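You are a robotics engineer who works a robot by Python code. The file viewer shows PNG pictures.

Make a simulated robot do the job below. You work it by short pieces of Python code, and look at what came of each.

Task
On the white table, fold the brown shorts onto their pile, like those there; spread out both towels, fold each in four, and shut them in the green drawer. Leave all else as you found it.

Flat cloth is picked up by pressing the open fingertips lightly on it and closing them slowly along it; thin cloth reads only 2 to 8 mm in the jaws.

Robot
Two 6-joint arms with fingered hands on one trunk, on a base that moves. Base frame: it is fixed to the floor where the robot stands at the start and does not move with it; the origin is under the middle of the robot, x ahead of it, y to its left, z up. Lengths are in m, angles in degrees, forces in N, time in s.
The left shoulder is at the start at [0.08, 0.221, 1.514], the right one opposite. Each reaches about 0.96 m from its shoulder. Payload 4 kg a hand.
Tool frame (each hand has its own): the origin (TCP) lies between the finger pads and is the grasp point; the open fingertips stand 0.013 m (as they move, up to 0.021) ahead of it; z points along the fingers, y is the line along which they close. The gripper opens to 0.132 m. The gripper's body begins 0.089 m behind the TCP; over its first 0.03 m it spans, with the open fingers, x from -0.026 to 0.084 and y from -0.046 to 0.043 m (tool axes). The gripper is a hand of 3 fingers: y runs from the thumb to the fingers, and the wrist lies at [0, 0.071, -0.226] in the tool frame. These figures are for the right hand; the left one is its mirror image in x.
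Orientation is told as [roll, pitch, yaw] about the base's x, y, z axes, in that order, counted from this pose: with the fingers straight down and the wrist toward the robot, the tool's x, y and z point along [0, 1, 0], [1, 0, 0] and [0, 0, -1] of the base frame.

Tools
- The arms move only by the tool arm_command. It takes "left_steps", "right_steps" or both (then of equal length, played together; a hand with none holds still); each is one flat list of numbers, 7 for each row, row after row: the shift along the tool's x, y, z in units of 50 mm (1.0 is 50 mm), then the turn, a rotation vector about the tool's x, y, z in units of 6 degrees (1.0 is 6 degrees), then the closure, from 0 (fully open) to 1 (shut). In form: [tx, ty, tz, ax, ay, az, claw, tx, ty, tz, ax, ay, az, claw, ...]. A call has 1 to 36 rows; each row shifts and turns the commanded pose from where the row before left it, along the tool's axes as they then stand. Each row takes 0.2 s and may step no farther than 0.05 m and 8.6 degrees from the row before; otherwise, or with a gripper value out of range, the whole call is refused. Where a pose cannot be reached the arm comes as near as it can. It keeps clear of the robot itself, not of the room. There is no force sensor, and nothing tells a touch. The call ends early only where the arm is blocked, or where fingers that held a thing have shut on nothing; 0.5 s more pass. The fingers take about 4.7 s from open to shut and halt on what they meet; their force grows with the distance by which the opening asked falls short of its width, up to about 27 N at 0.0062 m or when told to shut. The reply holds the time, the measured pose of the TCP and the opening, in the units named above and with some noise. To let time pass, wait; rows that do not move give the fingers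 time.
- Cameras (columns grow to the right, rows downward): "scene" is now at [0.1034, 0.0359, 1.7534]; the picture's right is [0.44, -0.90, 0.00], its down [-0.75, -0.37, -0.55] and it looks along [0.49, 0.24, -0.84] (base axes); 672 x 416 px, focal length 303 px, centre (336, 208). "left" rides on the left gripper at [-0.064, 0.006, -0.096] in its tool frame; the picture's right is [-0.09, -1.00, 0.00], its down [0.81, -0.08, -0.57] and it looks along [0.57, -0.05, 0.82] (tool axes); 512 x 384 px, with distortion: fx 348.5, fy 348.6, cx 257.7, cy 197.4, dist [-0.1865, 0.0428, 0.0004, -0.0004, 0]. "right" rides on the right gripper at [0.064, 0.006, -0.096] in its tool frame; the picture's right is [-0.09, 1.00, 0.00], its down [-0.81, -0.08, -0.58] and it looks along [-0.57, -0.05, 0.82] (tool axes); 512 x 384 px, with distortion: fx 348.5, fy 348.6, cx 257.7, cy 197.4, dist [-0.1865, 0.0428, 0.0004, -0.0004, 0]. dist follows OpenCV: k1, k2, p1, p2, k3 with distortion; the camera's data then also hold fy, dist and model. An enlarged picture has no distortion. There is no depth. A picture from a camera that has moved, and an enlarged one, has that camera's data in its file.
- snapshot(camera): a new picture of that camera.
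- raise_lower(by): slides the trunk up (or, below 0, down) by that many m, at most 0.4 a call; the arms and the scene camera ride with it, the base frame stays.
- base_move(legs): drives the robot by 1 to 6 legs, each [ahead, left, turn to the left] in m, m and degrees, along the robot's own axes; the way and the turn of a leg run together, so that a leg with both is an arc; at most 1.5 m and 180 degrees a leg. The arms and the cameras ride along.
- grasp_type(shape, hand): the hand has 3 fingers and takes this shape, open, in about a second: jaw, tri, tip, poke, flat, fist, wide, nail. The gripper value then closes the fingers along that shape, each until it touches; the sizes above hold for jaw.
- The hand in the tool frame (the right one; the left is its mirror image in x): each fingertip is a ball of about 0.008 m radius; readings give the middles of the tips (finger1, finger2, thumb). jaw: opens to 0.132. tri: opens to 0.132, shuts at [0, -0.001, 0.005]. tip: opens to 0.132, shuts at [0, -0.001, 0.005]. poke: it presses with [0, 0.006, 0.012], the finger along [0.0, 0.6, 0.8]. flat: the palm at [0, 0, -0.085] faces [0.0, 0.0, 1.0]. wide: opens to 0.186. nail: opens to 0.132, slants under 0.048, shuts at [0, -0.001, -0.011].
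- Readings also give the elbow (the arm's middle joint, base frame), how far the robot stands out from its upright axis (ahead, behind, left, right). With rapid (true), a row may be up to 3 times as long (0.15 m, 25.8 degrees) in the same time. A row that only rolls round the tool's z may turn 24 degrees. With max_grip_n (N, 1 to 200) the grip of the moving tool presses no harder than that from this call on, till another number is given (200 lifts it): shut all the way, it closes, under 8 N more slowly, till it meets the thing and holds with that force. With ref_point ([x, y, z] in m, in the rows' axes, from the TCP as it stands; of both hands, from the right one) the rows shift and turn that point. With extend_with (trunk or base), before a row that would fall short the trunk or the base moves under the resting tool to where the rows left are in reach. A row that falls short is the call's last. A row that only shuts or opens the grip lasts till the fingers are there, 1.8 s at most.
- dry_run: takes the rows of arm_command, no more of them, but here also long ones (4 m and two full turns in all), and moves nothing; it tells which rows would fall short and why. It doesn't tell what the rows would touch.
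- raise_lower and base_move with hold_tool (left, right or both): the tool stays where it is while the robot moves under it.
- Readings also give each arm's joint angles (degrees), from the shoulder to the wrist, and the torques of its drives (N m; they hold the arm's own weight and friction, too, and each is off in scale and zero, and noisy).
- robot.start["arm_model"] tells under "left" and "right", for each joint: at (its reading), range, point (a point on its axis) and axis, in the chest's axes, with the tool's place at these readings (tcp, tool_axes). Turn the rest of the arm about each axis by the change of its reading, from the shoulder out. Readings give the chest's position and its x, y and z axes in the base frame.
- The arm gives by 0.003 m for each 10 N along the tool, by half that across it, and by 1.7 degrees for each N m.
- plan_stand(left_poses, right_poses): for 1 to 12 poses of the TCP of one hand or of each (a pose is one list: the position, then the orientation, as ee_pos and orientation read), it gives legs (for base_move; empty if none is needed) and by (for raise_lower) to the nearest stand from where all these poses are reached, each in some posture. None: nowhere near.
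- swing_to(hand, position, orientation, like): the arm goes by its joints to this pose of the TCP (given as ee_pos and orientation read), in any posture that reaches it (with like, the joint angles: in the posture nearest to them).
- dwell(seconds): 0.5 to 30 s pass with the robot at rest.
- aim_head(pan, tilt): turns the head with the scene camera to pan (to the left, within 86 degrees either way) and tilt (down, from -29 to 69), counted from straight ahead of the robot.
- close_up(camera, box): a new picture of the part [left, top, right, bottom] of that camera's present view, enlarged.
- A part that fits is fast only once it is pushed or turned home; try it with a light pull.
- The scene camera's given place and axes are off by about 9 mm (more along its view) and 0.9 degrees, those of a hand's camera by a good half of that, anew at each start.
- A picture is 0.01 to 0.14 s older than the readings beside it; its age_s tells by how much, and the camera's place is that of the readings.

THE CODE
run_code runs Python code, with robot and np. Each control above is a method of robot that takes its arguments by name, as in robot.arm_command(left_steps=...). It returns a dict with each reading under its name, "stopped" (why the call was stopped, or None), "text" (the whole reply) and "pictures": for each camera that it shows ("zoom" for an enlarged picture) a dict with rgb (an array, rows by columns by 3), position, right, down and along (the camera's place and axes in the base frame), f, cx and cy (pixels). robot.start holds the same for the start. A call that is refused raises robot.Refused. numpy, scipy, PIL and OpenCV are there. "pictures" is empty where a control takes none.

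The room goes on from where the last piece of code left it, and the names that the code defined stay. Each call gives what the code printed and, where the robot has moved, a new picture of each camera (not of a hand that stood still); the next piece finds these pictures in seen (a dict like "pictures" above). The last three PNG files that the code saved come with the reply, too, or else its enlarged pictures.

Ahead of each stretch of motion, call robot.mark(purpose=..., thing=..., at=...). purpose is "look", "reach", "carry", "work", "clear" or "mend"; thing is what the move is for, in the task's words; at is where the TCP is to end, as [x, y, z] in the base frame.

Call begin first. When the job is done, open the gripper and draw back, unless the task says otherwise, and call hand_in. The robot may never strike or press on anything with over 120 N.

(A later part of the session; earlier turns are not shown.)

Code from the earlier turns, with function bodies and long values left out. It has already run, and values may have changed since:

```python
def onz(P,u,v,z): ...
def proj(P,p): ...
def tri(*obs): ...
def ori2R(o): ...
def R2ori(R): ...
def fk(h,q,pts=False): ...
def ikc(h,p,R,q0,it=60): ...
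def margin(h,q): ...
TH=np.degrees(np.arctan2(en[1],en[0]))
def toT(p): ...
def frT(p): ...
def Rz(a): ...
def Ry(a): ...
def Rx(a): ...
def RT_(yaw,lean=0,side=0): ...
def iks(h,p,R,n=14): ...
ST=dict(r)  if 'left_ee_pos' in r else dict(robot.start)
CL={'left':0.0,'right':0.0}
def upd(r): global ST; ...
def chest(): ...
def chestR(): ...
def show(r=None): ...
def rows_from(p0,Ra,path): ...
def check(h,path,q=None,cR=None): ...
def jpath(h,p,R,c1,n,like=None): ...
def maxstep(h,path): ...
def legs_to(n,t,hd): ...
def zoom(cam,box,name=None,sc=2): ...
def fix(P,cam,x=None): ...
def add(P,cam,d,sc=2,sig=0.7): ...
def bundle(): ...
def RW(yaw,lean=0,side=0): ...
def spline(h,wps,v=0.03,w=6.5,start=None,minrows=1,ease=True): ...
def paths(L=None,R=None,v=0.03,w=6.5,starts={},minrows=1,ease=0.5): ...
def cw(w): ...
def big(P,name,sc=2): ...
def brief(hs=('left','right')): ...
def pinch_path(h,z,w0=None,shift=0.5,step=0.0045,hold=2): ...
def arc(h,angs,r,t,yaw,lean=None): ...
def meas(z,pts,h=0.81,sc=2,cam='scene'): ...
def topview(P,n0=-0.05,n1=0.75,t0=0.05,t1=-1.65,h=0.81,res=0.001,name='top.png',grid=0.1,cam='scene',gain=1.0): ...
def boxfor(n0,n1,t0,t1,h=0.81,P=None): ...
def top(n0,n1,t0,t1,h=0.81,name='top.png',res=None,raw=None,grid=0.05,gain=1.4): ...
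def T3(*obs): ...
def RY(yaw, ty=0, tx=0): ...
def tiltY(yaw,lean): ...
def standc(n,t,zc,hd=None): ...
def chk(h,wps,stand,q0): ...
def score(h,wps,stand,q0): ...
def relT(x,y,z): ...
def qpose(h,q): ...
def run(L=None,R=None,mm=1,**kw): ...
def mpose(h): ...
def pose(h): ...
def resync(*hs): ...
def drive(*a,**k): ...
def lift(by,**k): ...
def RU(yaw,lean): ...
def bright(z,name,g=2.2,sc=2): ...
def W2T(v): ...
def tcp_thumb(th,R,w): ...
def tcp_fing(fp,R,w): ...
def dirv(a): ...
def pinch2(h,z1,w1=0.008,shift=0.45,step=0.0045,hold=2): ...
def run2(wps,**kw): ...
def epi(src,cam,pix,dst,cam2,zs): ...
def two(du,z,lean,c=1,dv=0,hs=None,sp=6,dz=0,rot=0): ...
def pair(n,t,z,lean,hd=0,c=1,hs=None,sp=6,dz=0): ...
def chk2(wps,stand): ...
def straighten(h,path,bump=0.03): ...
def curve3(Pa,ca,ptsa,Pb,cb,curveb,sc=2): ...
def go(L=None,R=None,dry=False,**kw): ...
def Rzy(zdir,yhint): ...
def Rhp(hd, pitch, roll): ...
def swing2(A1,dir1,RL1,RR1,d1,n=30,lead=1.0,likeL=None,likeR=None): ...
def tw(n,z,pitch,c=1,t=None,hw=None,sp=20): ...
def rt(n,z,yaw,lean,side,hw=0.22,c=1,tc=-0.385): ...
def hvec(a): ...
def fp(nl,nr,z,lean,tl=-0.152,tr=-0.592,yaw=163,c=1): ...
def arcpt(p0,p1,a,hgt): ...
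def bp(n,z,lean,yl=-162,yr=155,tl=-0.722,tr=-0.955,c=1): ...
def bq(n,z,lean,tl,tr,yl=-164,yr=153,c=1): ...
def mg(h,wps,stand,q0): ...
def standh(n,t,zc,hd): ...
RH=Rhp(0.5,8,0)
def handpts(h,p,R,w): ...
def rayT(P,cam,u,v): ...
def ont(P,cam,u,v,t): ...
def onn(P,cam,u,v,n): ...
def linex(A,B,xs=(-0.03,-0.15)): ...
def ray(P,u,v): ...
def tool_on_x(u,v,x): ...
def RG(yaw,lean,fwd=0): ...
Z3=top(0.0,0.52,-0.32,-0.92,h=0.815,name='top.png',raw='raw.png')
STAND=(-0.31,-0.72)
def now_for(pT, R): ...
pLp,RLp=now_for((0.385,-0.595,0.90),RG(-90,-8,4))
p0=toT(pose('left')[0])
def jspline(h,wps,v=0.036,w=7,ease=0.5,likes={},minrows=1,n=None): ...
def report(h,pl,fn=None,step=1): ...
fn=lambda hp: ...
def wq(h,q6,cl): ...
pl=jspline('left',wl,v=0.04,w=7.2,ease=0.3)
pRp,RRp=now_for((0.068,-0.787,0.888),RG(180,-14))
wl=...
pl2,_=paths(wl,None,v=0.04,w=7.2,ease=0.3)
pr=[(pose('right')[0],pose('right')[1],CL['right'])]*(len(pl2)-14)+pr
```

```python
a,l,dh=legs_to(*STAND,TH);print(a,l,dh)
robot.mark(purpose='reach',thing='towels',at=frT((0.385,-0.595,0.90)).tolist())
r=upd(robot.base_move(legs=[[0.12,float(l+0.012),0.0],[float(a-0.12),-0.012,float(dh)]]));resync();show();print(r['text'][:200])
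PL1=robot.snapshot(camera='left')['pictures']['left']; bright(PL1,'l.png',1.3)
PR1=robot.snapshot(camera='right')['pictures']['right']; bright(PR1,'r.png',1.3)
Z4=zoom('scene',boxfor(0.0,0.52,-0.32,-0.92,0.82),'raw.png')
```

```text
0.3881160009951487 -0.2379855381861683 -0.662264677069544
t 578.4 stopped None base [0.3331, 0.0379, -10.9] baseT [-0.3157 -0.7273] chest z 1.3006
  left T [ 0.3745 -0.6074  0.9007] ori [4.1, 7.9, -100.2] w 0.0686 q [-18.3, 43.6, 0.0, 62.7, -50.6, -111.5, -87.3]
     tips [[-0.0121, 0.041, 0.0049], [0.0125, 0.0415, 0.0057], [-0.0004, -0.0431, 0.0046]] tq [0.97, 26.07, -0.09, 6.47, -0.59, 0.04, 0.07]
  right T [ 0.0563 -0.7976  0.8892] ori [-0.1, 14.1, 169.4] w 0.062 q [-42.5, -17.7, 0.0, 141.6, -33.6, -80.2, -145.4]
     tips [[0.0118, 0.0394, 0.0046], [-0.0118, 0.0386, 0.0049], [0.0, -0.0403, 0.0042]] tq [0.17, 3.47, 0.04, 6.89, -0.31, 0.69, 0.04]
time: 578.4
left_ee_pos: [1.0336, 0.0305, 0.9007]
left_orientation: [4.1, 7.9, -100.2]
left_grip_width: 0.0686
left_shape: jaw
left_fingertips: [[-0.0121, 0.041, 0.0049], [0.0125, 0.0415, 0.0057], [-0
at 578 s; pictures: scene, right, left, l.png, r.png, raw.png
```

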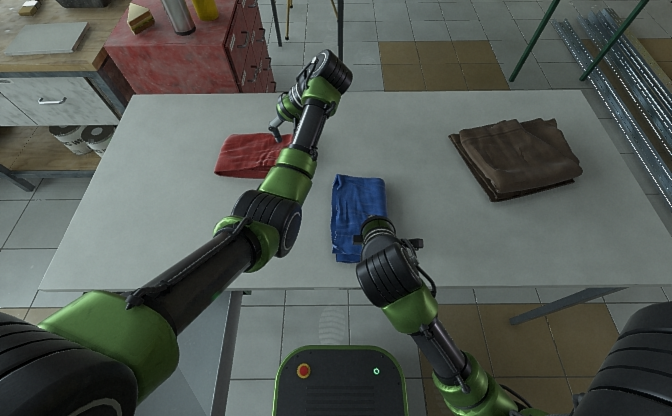

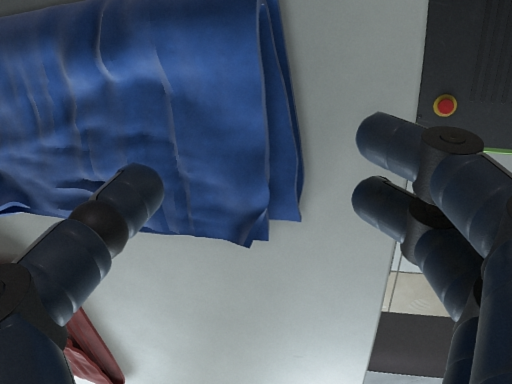

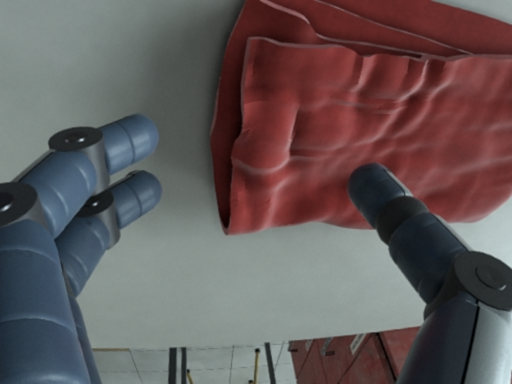

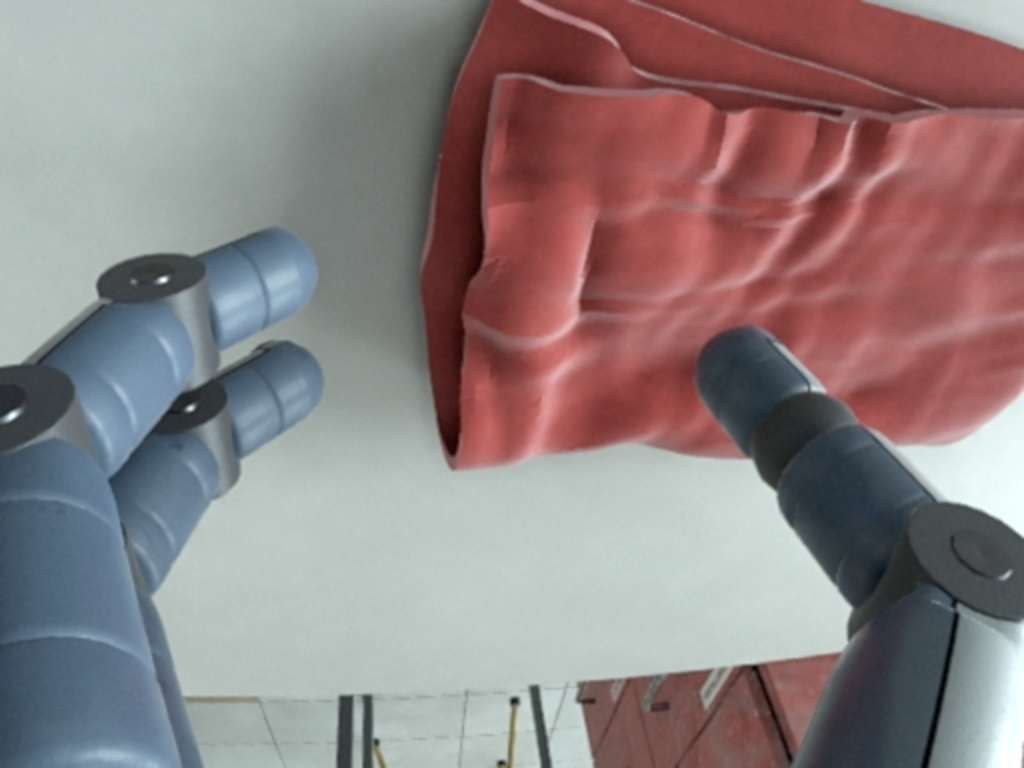

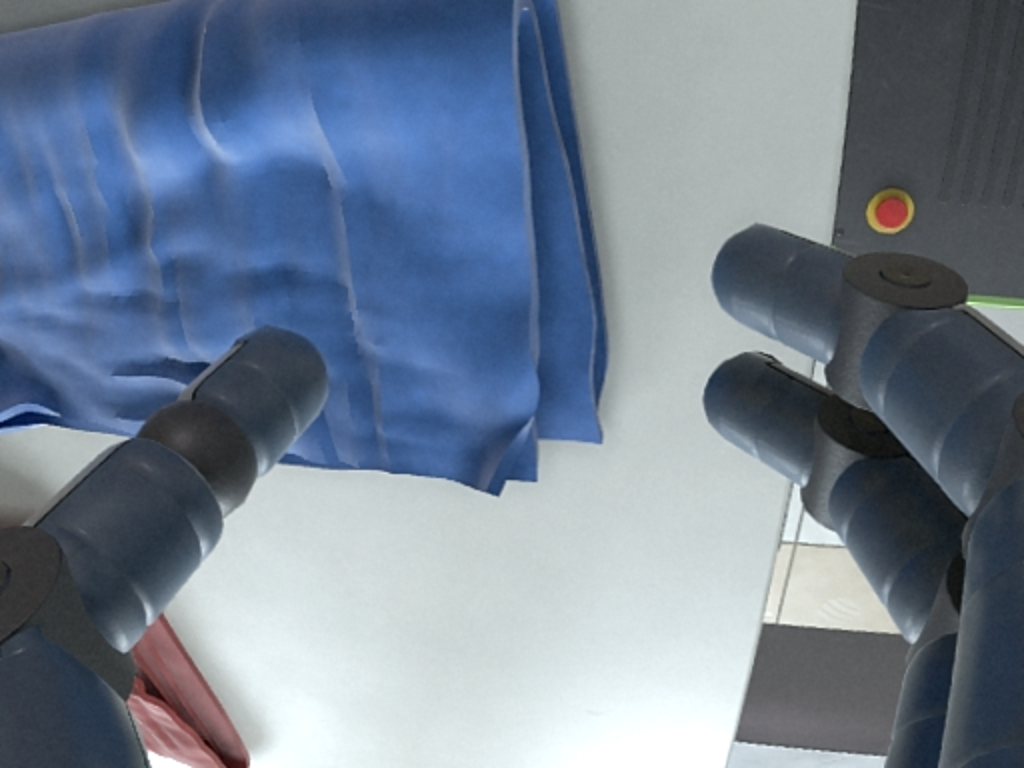

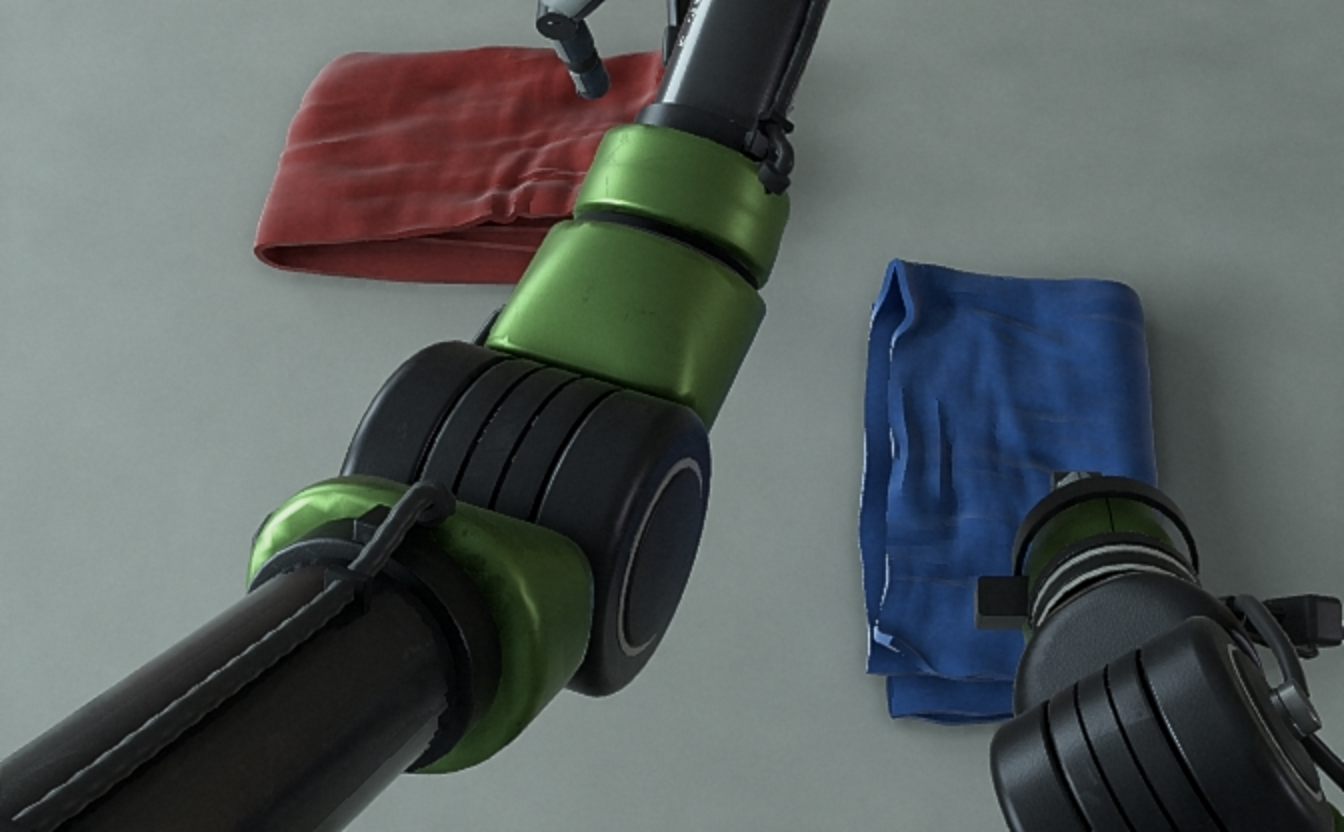

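```python
print('red');T3((Z3,'scene',594,234),(PL1,'left',497,76));T3((Z3,'scene',595,79),(PL1,'left',452,467));T3((Z3,'scene',616,180),(PL1,'left',422,290));T3((Z3,'scene',546,256),(PL1,'left',612,38))
print('low corner');meas(Z3,[(584,308),(584,280)],h=0.806);meas(Z3,[(584,280),(598,279)],h=0.82)
print('top-edge');meas(PL1,[(487,180),(468,300),(462,400)],h=0.84,cam='left')
print('blue');T3((Z3,'scene',872,676),(PR1,'right',601,441),(Z4,'scene',888,716));T3((Z3,'scene',848,634),(PR1,'right',537,480),(Z4,'scene',868,672));T3((PR1,'right',537,480),(Z4,'scene',868,672))
meas(PR1,[(608,350),(596,240),(580,140),(556,0)],h=0.806,cam='right');meas(PR1,[(537,350),(530,200),(516,50)],h=0.83,cam='right')
print(linex((Z3,'scene',(950,628),(1080,631)),(PR1,'right',(537,350),(530,200)),xs=(0.06,0.07)))
for u,v in[(537,350),(533,270),(530,200)]:
    o,d=rayT(PR1,'right',u,v);o2,d1=rayT(Z3,'scene',950,628);_,d2=rayT(Z3,'scene',1080,631);nn=np.cross(d1,d2);print(o+d*((o2-o)@nn)/(d@nn))
ZR=zoom('right',[130,250,330,384],'r.png')
```

```text
red
[ 0.3434 -0.6035  0.8332] [0.0012 0.0012]
[ 0.4595 -0.609   0.8439] [0.0013 0.0013]
[ 0.4101 -0.6196  0.818 ] [0.0001 0.0001]
[ 0.3332 -0.5774  0.8277] [0.0003 0.0003]
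low corner
(584, 308) [ 0.3198 -0.5987  0.806 ]
(584, 280) [ 0.3424 -0.5999  0.806 ]
(584, 280) [ 0.3243 -0.5975  0.82  ]
(598, 279) [ 0.3252 -0.6049  0.82  ]
top-edge
(487, 180) [ 0.366  -0.6058  0.84  ]
(468, 300) [ 0.3997 -0.6082  0.84  ]
(462, 400) [ 0.4342 -0.6079  0.84  ]
blue
[ 0.0575 -0.7187  0.8105] [0.0007 0.0005 0.0004]
[ 0.0766 -0.7083  0.8189] [0.0004 0.0003 0.0006]
[ 0.0763 -0.7089  0.8197] [0.0003 0.0003]
(608, 350) [ 0.0552 -0.75    0.806 ]
(596, 240) [ 0.0576 -0.7844  0.806 ]
(580, 140) [ 0.0606 -0.8113  0.806 ]
(556, 0) [ 0.0643 -0.8449  0.806 ]
(537, 350) [ 0.0701 -0.764   0.83  ]
(530, 200) [ 0.0685 -0.8042  0.83  ]
(516, 50) [ 0.0685 -0.8373  0.83  ]
[array([ 0.06  , -0.9887,  0.8347]), array([ 0.07  , -0.7662,  0.8299])]
[ 0.0701 -0.7638  0.8298]
[ 0.0692 -0.7867  0.8302]
[ 0.0683 -0.8045  0.8307]
at 578 s; pictures: r.png
```

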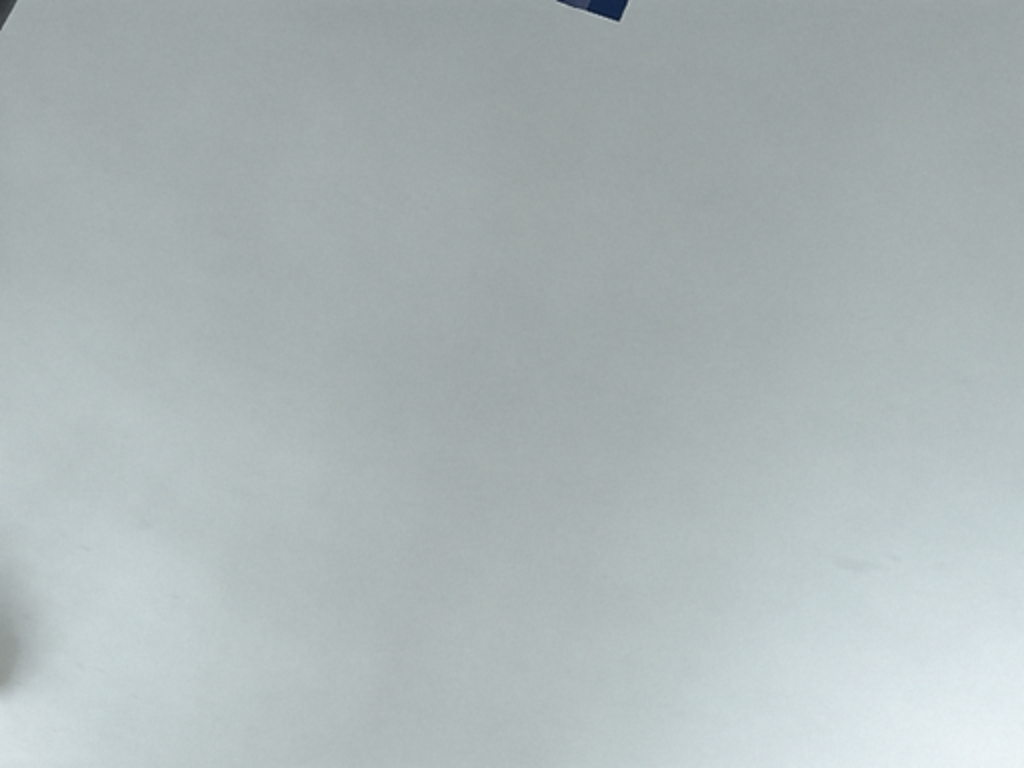

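```python
def tips_pose(yaw,fwd,th,w,zf=0.809,cap=22):
    s=w+0.0165;lean=-min(cap,np.degrees(np.arcsin((th[2]-zf-0.001)/s)));R=RG(yaw,lean,fwd)
    return tcp_thumb(th,R,w),R,cw(w)
thL=np.array([0.398,-0.548,0.825]);wL=0.0715;thR=np.array([0.117,-0.786,0.825]);wR=0.059
a=tips_pose(-90,2.5,thL,wL);b=tips_pose(180,0,thR,wR)
for (p_,R_,c_),w_ in((a,wL),(b,wR)): print(p_,'fingers',p_+W2T(R_@np.array([0,w_/2+0.008,0.005])))
up=np.array([0,0,1.])
WL=[(a[0]+0.04*up+[-0.003,-0.004,0],a[1],a[2]),(a[0]+0.012*up,a[1],a[2]),a];WR=[(b[0]+0.04*up+[-0.004,0,0],b[1],b[2]),(b[0]+0.012*up,b[1],b[2]),b]
print(chk('left',[a[:2],tips_pose(-90,2.5,thL+[0,-0.004,0],0.026)[:2]],chestR(),ST['left_joint angles']))
robot.mark(purpose='reach',thing='towels',at=frT(a[0]).tolist())
r=run(WL,WR,v=0.013)
PL2=robot.snapshot(camera='left')['pictures']['left']; bright(PL2,'l.png',1.3)
PR2=robot.snapshot(camera='right')['pictures']['right']; bright(PR2,'r.png',1.3)
```

```text
[ 0.3982 -0.5923  0.8214] fingers [ 0.3987 -0.6345  0.809 ]
[ 0.079  -0.786   0.8214] fingers [ 0.0432 -0.786   0.809 ]
ok17 XX10 [-18.  60.  12. -57. -95. -63.]
left 9 {'err': 0.0002, 'margin': 4.8, 'maxstep': 4.2, 'elbow_z': 1.062, 'q': [-17.0, 51.0, 0.0, 35.0, -48.0, -98.0, -74.0]}
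right 9 {'err': 0.0002, 'margin': 6.8, 'maxstep': 1.9, 'elbow_z': 0.928, 'q': [-39.0, -16.0, 0.0, 129.0, -31.0, -72.0, -142.0]}
l [ 0.4005 -0.5928  0.8217] [2.4, 9.5, -100.0] w 0.071 tq 25.96 4.8 0.2 tipz [0.0049, 0.0055, 0.0031] tipy [0.041, 0.0431, -0.0458]
r [ 0.0802 -0.7861  0.8216] [0.0, 11.2, 169.4] w 0.0602 tq 3.45 5.6 0.29 tipz [0.005, 0.0047, 0.0041] tipy [0.038, 0.0381, -0.0389]
at 581 s; pictures: scene, right, left, l.png, r.png
```

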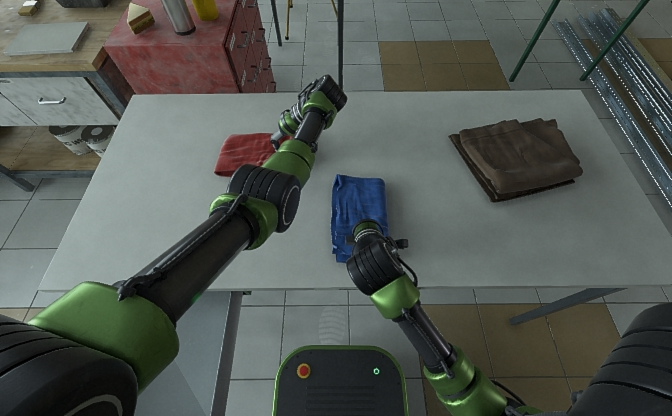

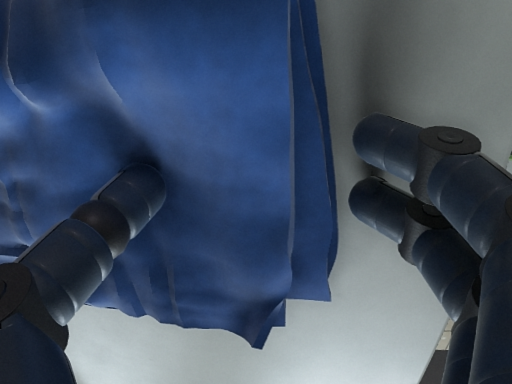

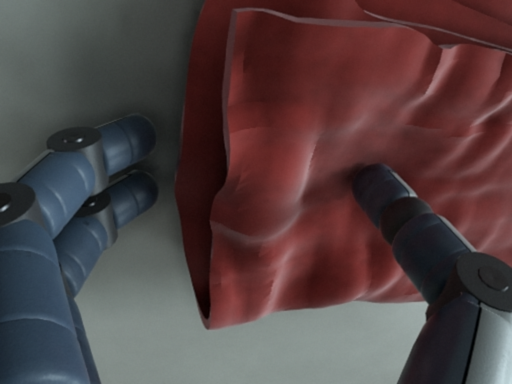

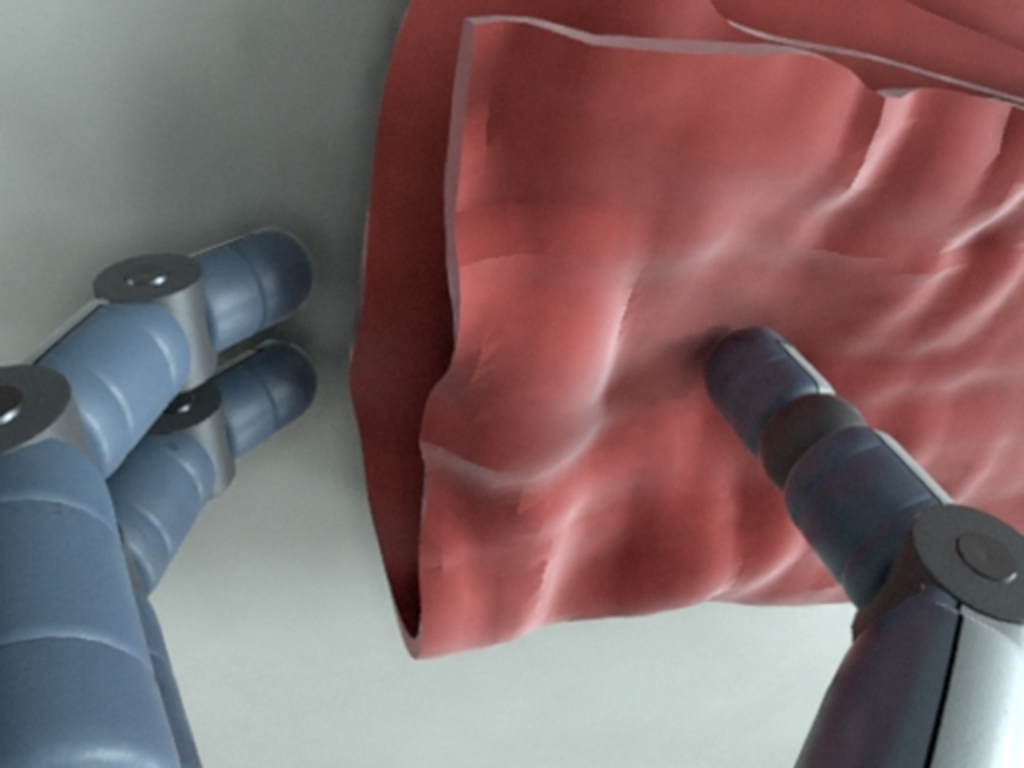

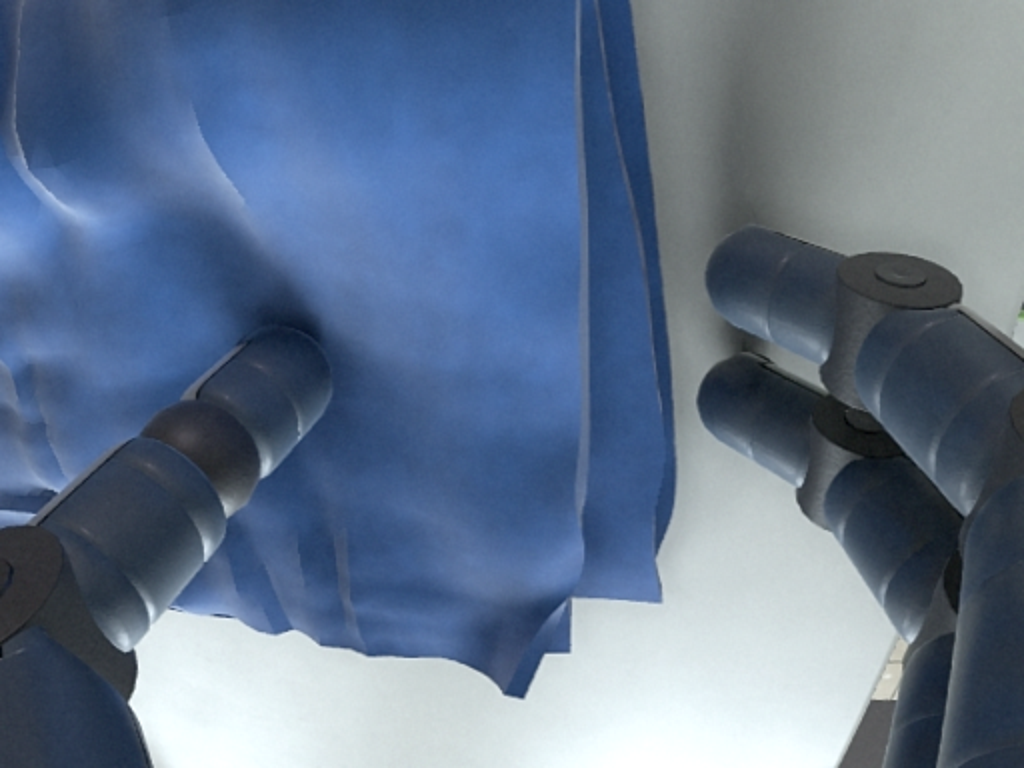

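```python
def scoop(yaw,f0,f1,th,w0,zth1,zf1,cap,n,w1=0.026,step=0.004):
    out=[];yv=W2T(RG(yaw,0)[:,1])
    for k in range(1,n+1):
        wc=max(0,w0-step*k);w=max(w1,wc);s=(w0-w)/(w0-w1);e=min(1,k/2)
        t=th+yv*0.1*(w0-w);t[2]=th[2]+(zth1-th[2])*e
        p_,R_,_=tips_pose(yaw,f0+(f1-f0)*s,t,w,zf=0.809+(zf1-0.809)*e,cap=cap);out.append((frT(p_),R_,cw(wc)))
    return out
n=20
SL=scoop(-90,2.5,4.5,thL,wL,0.8235,0.808,19,n);SR=scoop(180,0,0,thR,wR,0.8228,0.8075,20,n)
print(check('left',SL),check('right',SR))
for S in(SL,SR): print([np.round(toT(p_+R_@np.array([0,max(0.026,0.132*(1-c_))/2+0.008,0.005])),4).tolist() for p_,R_,c_ in S[:14:2]])
assert check('left',SL)['err']<1e-3 and check('left',SL)['margin']>3
robot.mark(purpose='reach',thing='towels',at=SL[-1][0].tolist())
r=go(SL,SR);brief()
PL2=robot.snapshot(camera='left')['pictures']['left']; bright(PL2,'l.png',1.3)
PR2=robot.snapshot(camera='right')['pictures']['right']; bright(PR2,'r.png',1.3)
Z4=zoom('scene',boxfor(0.0,0.52,-0.32,-0.92,0.82),'raw.png')
```

```text
{'err': np.float64(0.0001), 'margin': np.float64(16.2), 'maxstep': np.float64(2.1), 'elbow_z': np.float64(1.089), 'q': [-18.0, 52.0, 0.0, 29.0, -57.0, -99.0, -69.0]} {'err': np.float64(0.0002), 'margin': np.float64(18.1), 'maxstep': np.float64(1.9), 'elbow_z': np.float64(0.93), 'q': [-42.0, -19.0, 0.0, 128.0, -40.0, -63.0, -135.0]}
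[[0.3987, -0.6309, 0.8085], [0.3988, -0.6236, 0.808], [0.3989, -0.6162, 0.808], [0.399, -0.6088, 0.8081], [0.3991, -0.6013, 0.8081], [0.3992, -0.5937, 0.8083], [0.3992, -0.5924, 0.8088]]
[[0.0468, -0.786, 0.8083], [0.0542, -0.786, 0.8075], [0.0616, -0.786, 0.8075], [0.0692, -0.786, 0.8075], [0.074, -0.786, 0.8076], [0.074, -0.786, 0.8076], [0.074, -0.786, 0.8076]]
l [ 0.4005 -0.5741  0.8193] [4.7, 19.0, -99.0] w 0.0168 tq 25.78 5.45 -0.21 tipz [0.0031, 0.0037, 0.0013] tipy [0.0105, 0.0108, -0.0105]
r [ 0.0937 -0.7862  0.8199] [0.1, 19.4, 169.5] w 0.0184 tq 2.46 5.7 0.38 tipz [0.0029, 0.0029, 0.0014] tipy [0.012, 0.011, -0.0111]
at 585 s; pictures: scene, right, left, l.png, r.png, raw.png
```

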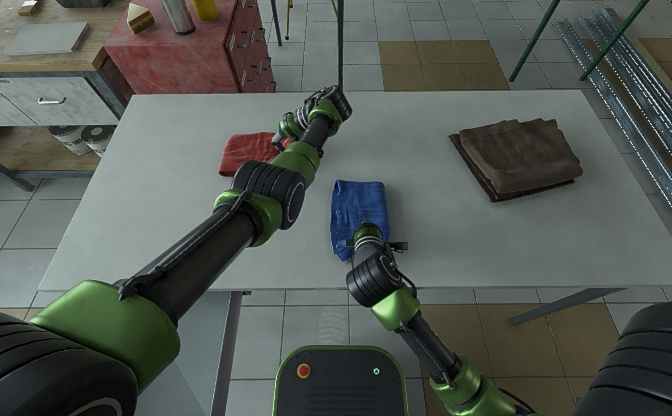

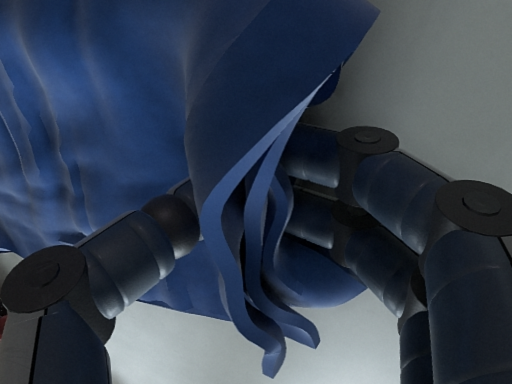

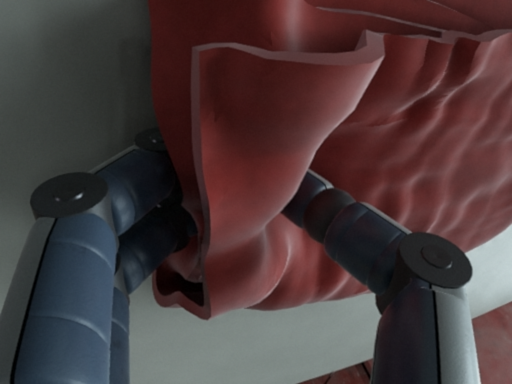

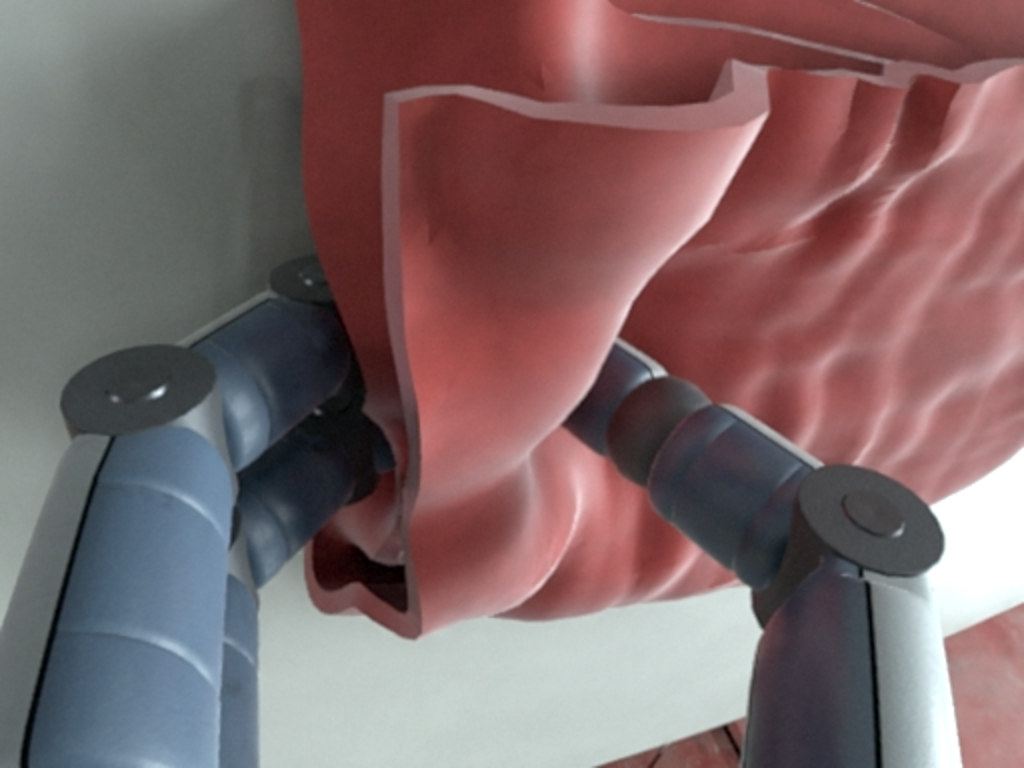

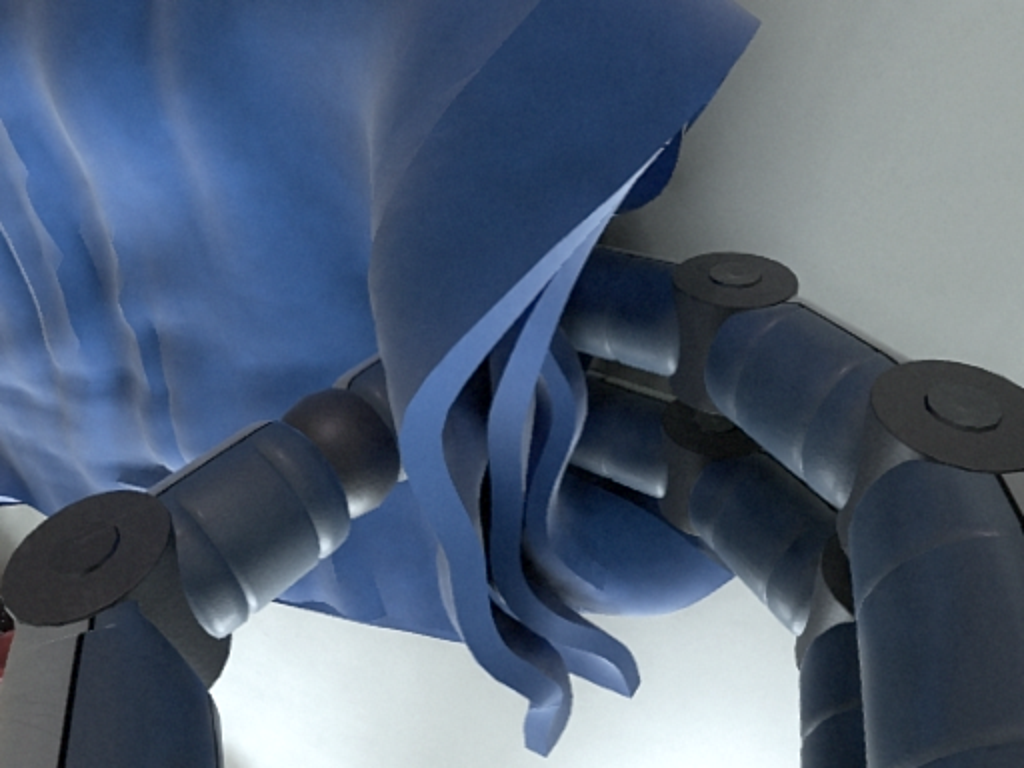

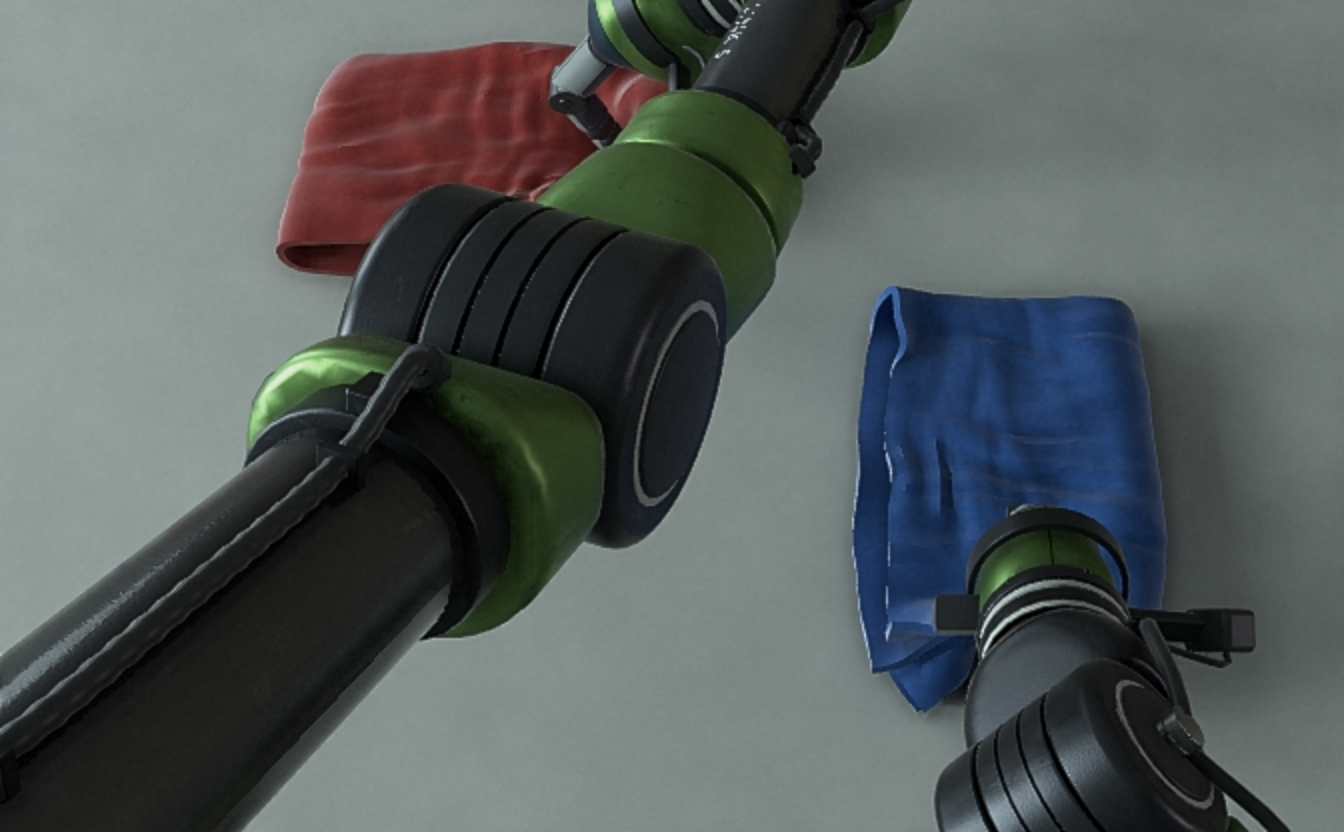

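```python
a=robot.close_up(camera='right',box=[220,130,370,320])['pictures']['zoom'];bright(a,'r.png',1.8)
b=robot.close_up(camera='left',box=[120,150,260,330])['pictures']['zoom'];bright(b,'l.png',2.0)
c=robot.close_up(camera='scene',box=[320,215,400,275])['pictures']['zoom'];bright(c,'raw.png',1.6)
```

```text
at 585 s; pictures: r.png, l.png, raw.png
```

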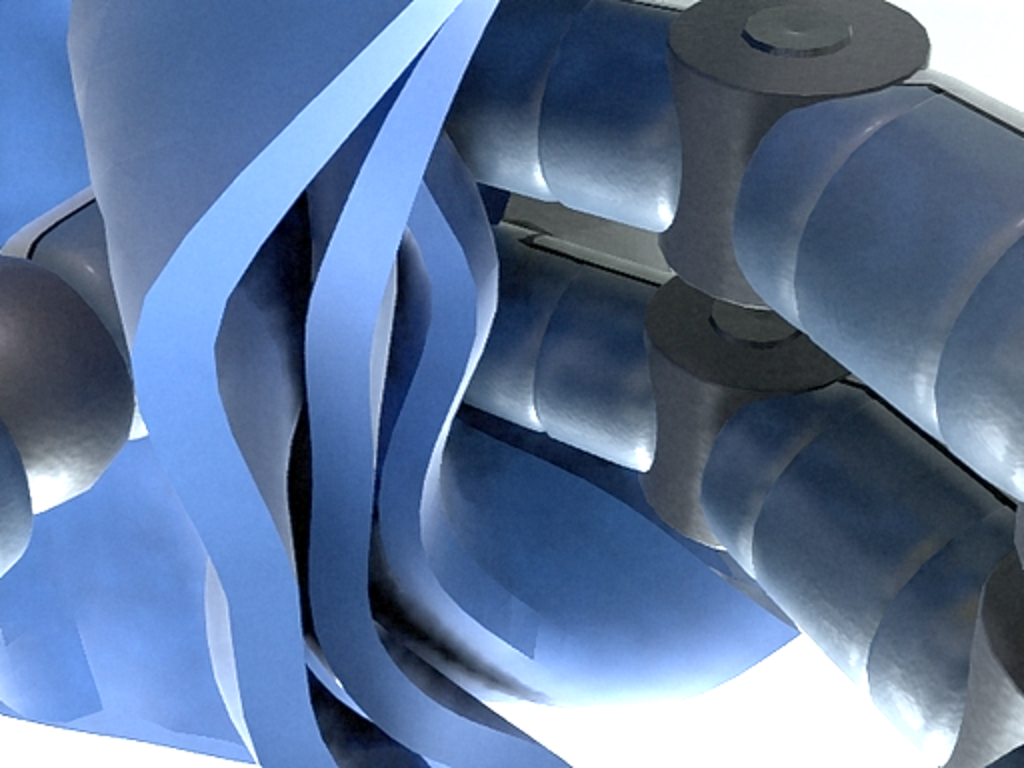

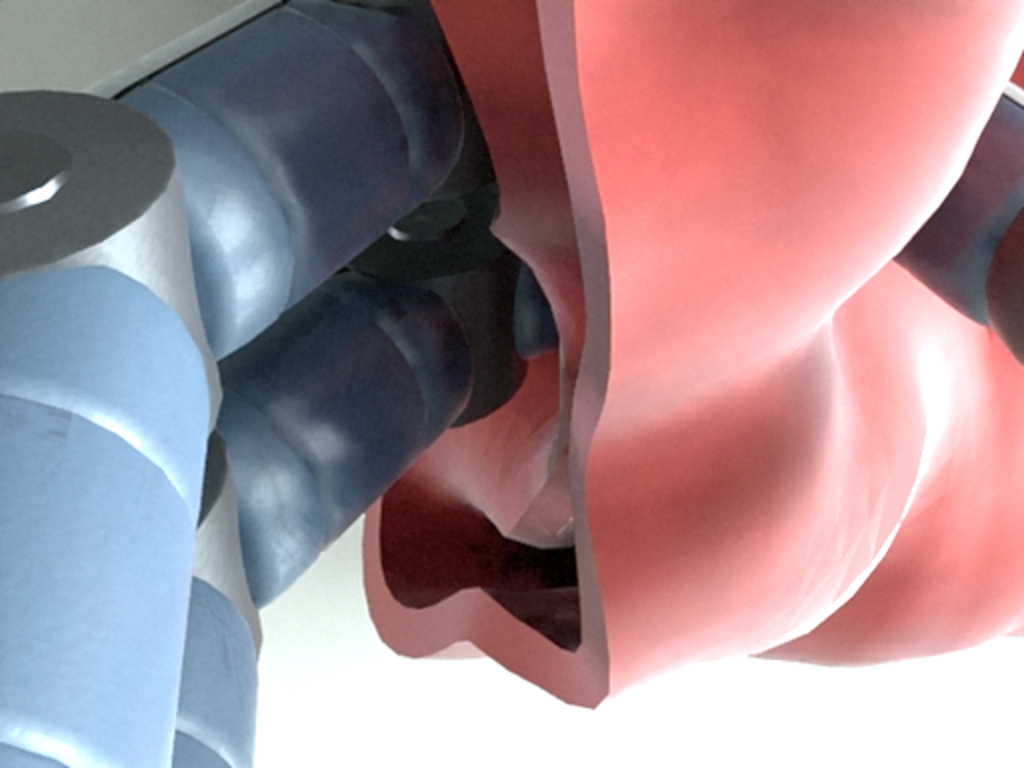

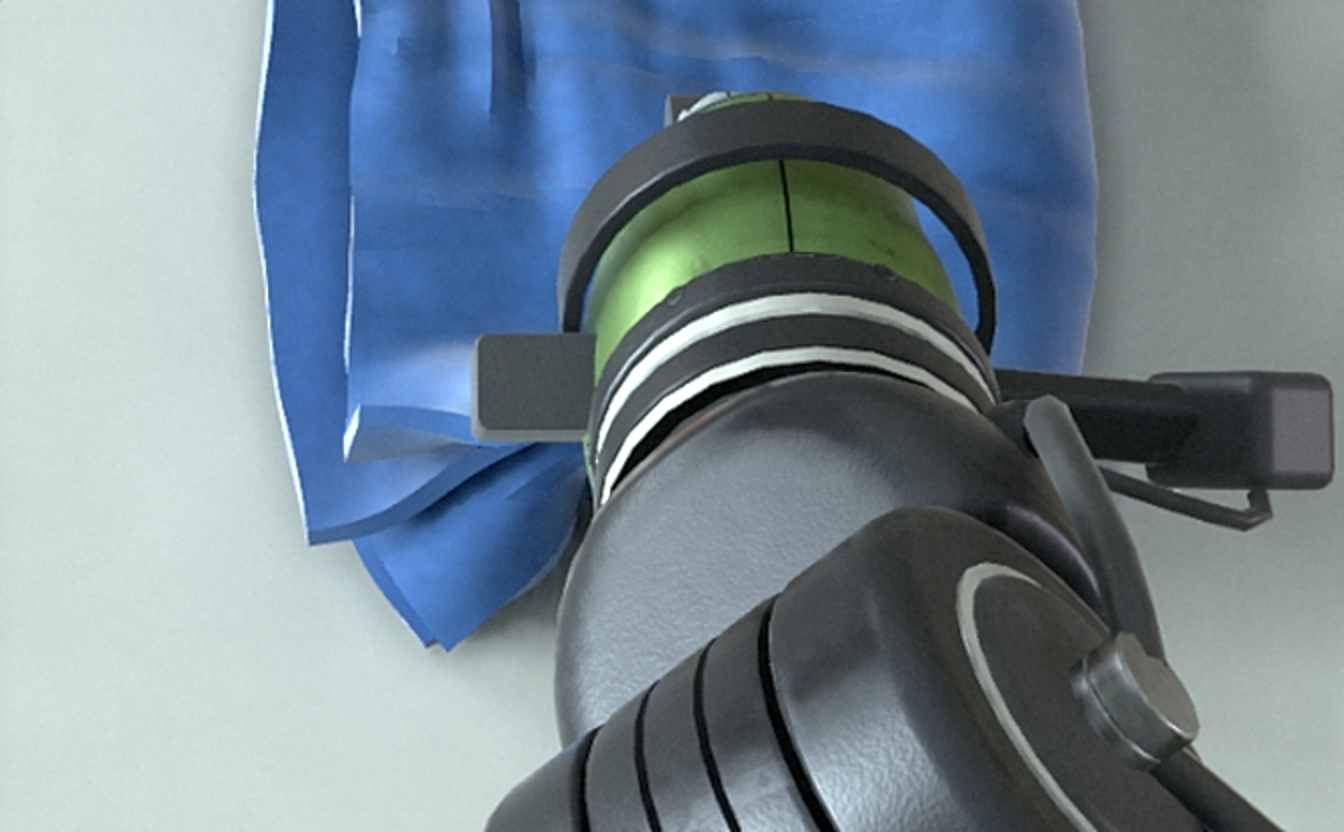

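```python
pl_=toT(pose('left')[0]);pr_=toT(pose('right')[0])
robot.mark(purpose='carry',thing='towels',at=frT((-0.245,-0.175,0.70)).tolist())
WL=[(pl_+[0,0.002,0.02],RG(-90,-18,4.5),1.0),(pl_+[-0.002,0.016,0.065],RG(-90,-14,4.5),1.0)]
WR=[(pr_+[0.002,0,0.02],RG(180,-19),1.0),(pr_+[0.016,0,0.065],RG(180,-15),1.0)]
r=run(WL,WR,v=0.012)
PL2=robot.snapshot(camera='left')['pictures']['left']; bright(PL2,'l.png',1.4)
PR2=robot.snapshot(camera='right')['pictures']['right']; bright(PR2,'r.png',1.4)
Z4=zoom('scene',boxfor(0.0,0.52,-0.32,-0.92,0.82),'raw.png')
```

```text
left 8 {'err': 0.0001, 'margin': 9.4, 'maxstep': 3.9, 'elbow_z': 1.066, 'q': [-15.0, 46.0, 0.0, 54.0, -55.0, -106.0, -85.0]}
right 8 {'err': 0.0002, 'margin': 12.7, 'maxstep': 2.3, 'elbow_z': 0.925, 'q': [-37.0, -11.0, 0.0, 134.0, -31.0, -77.0, -149.0]}
l [ 0.3977 -0.5575  0.884 ] [4.5, 14.1, -99.5] w 0.0164 tq 26.18 6.78 -0.1 tipz [0.0027, 0.0037, 0.0013] tipy [0.0123, 0.0108, -0.0105]
r [ 0.1103 -0.7859  0.8834] [-0.1, 14.8, 169.6] w 0.0156 tq 5.43 7.31 0.72 tipz [0.0029, 0.0043, 0.0005] tipy [0.012, 0.0123, -0.0105]
at 588 s; pictures: scene, right, left, l.png, r.png, raw.png
```

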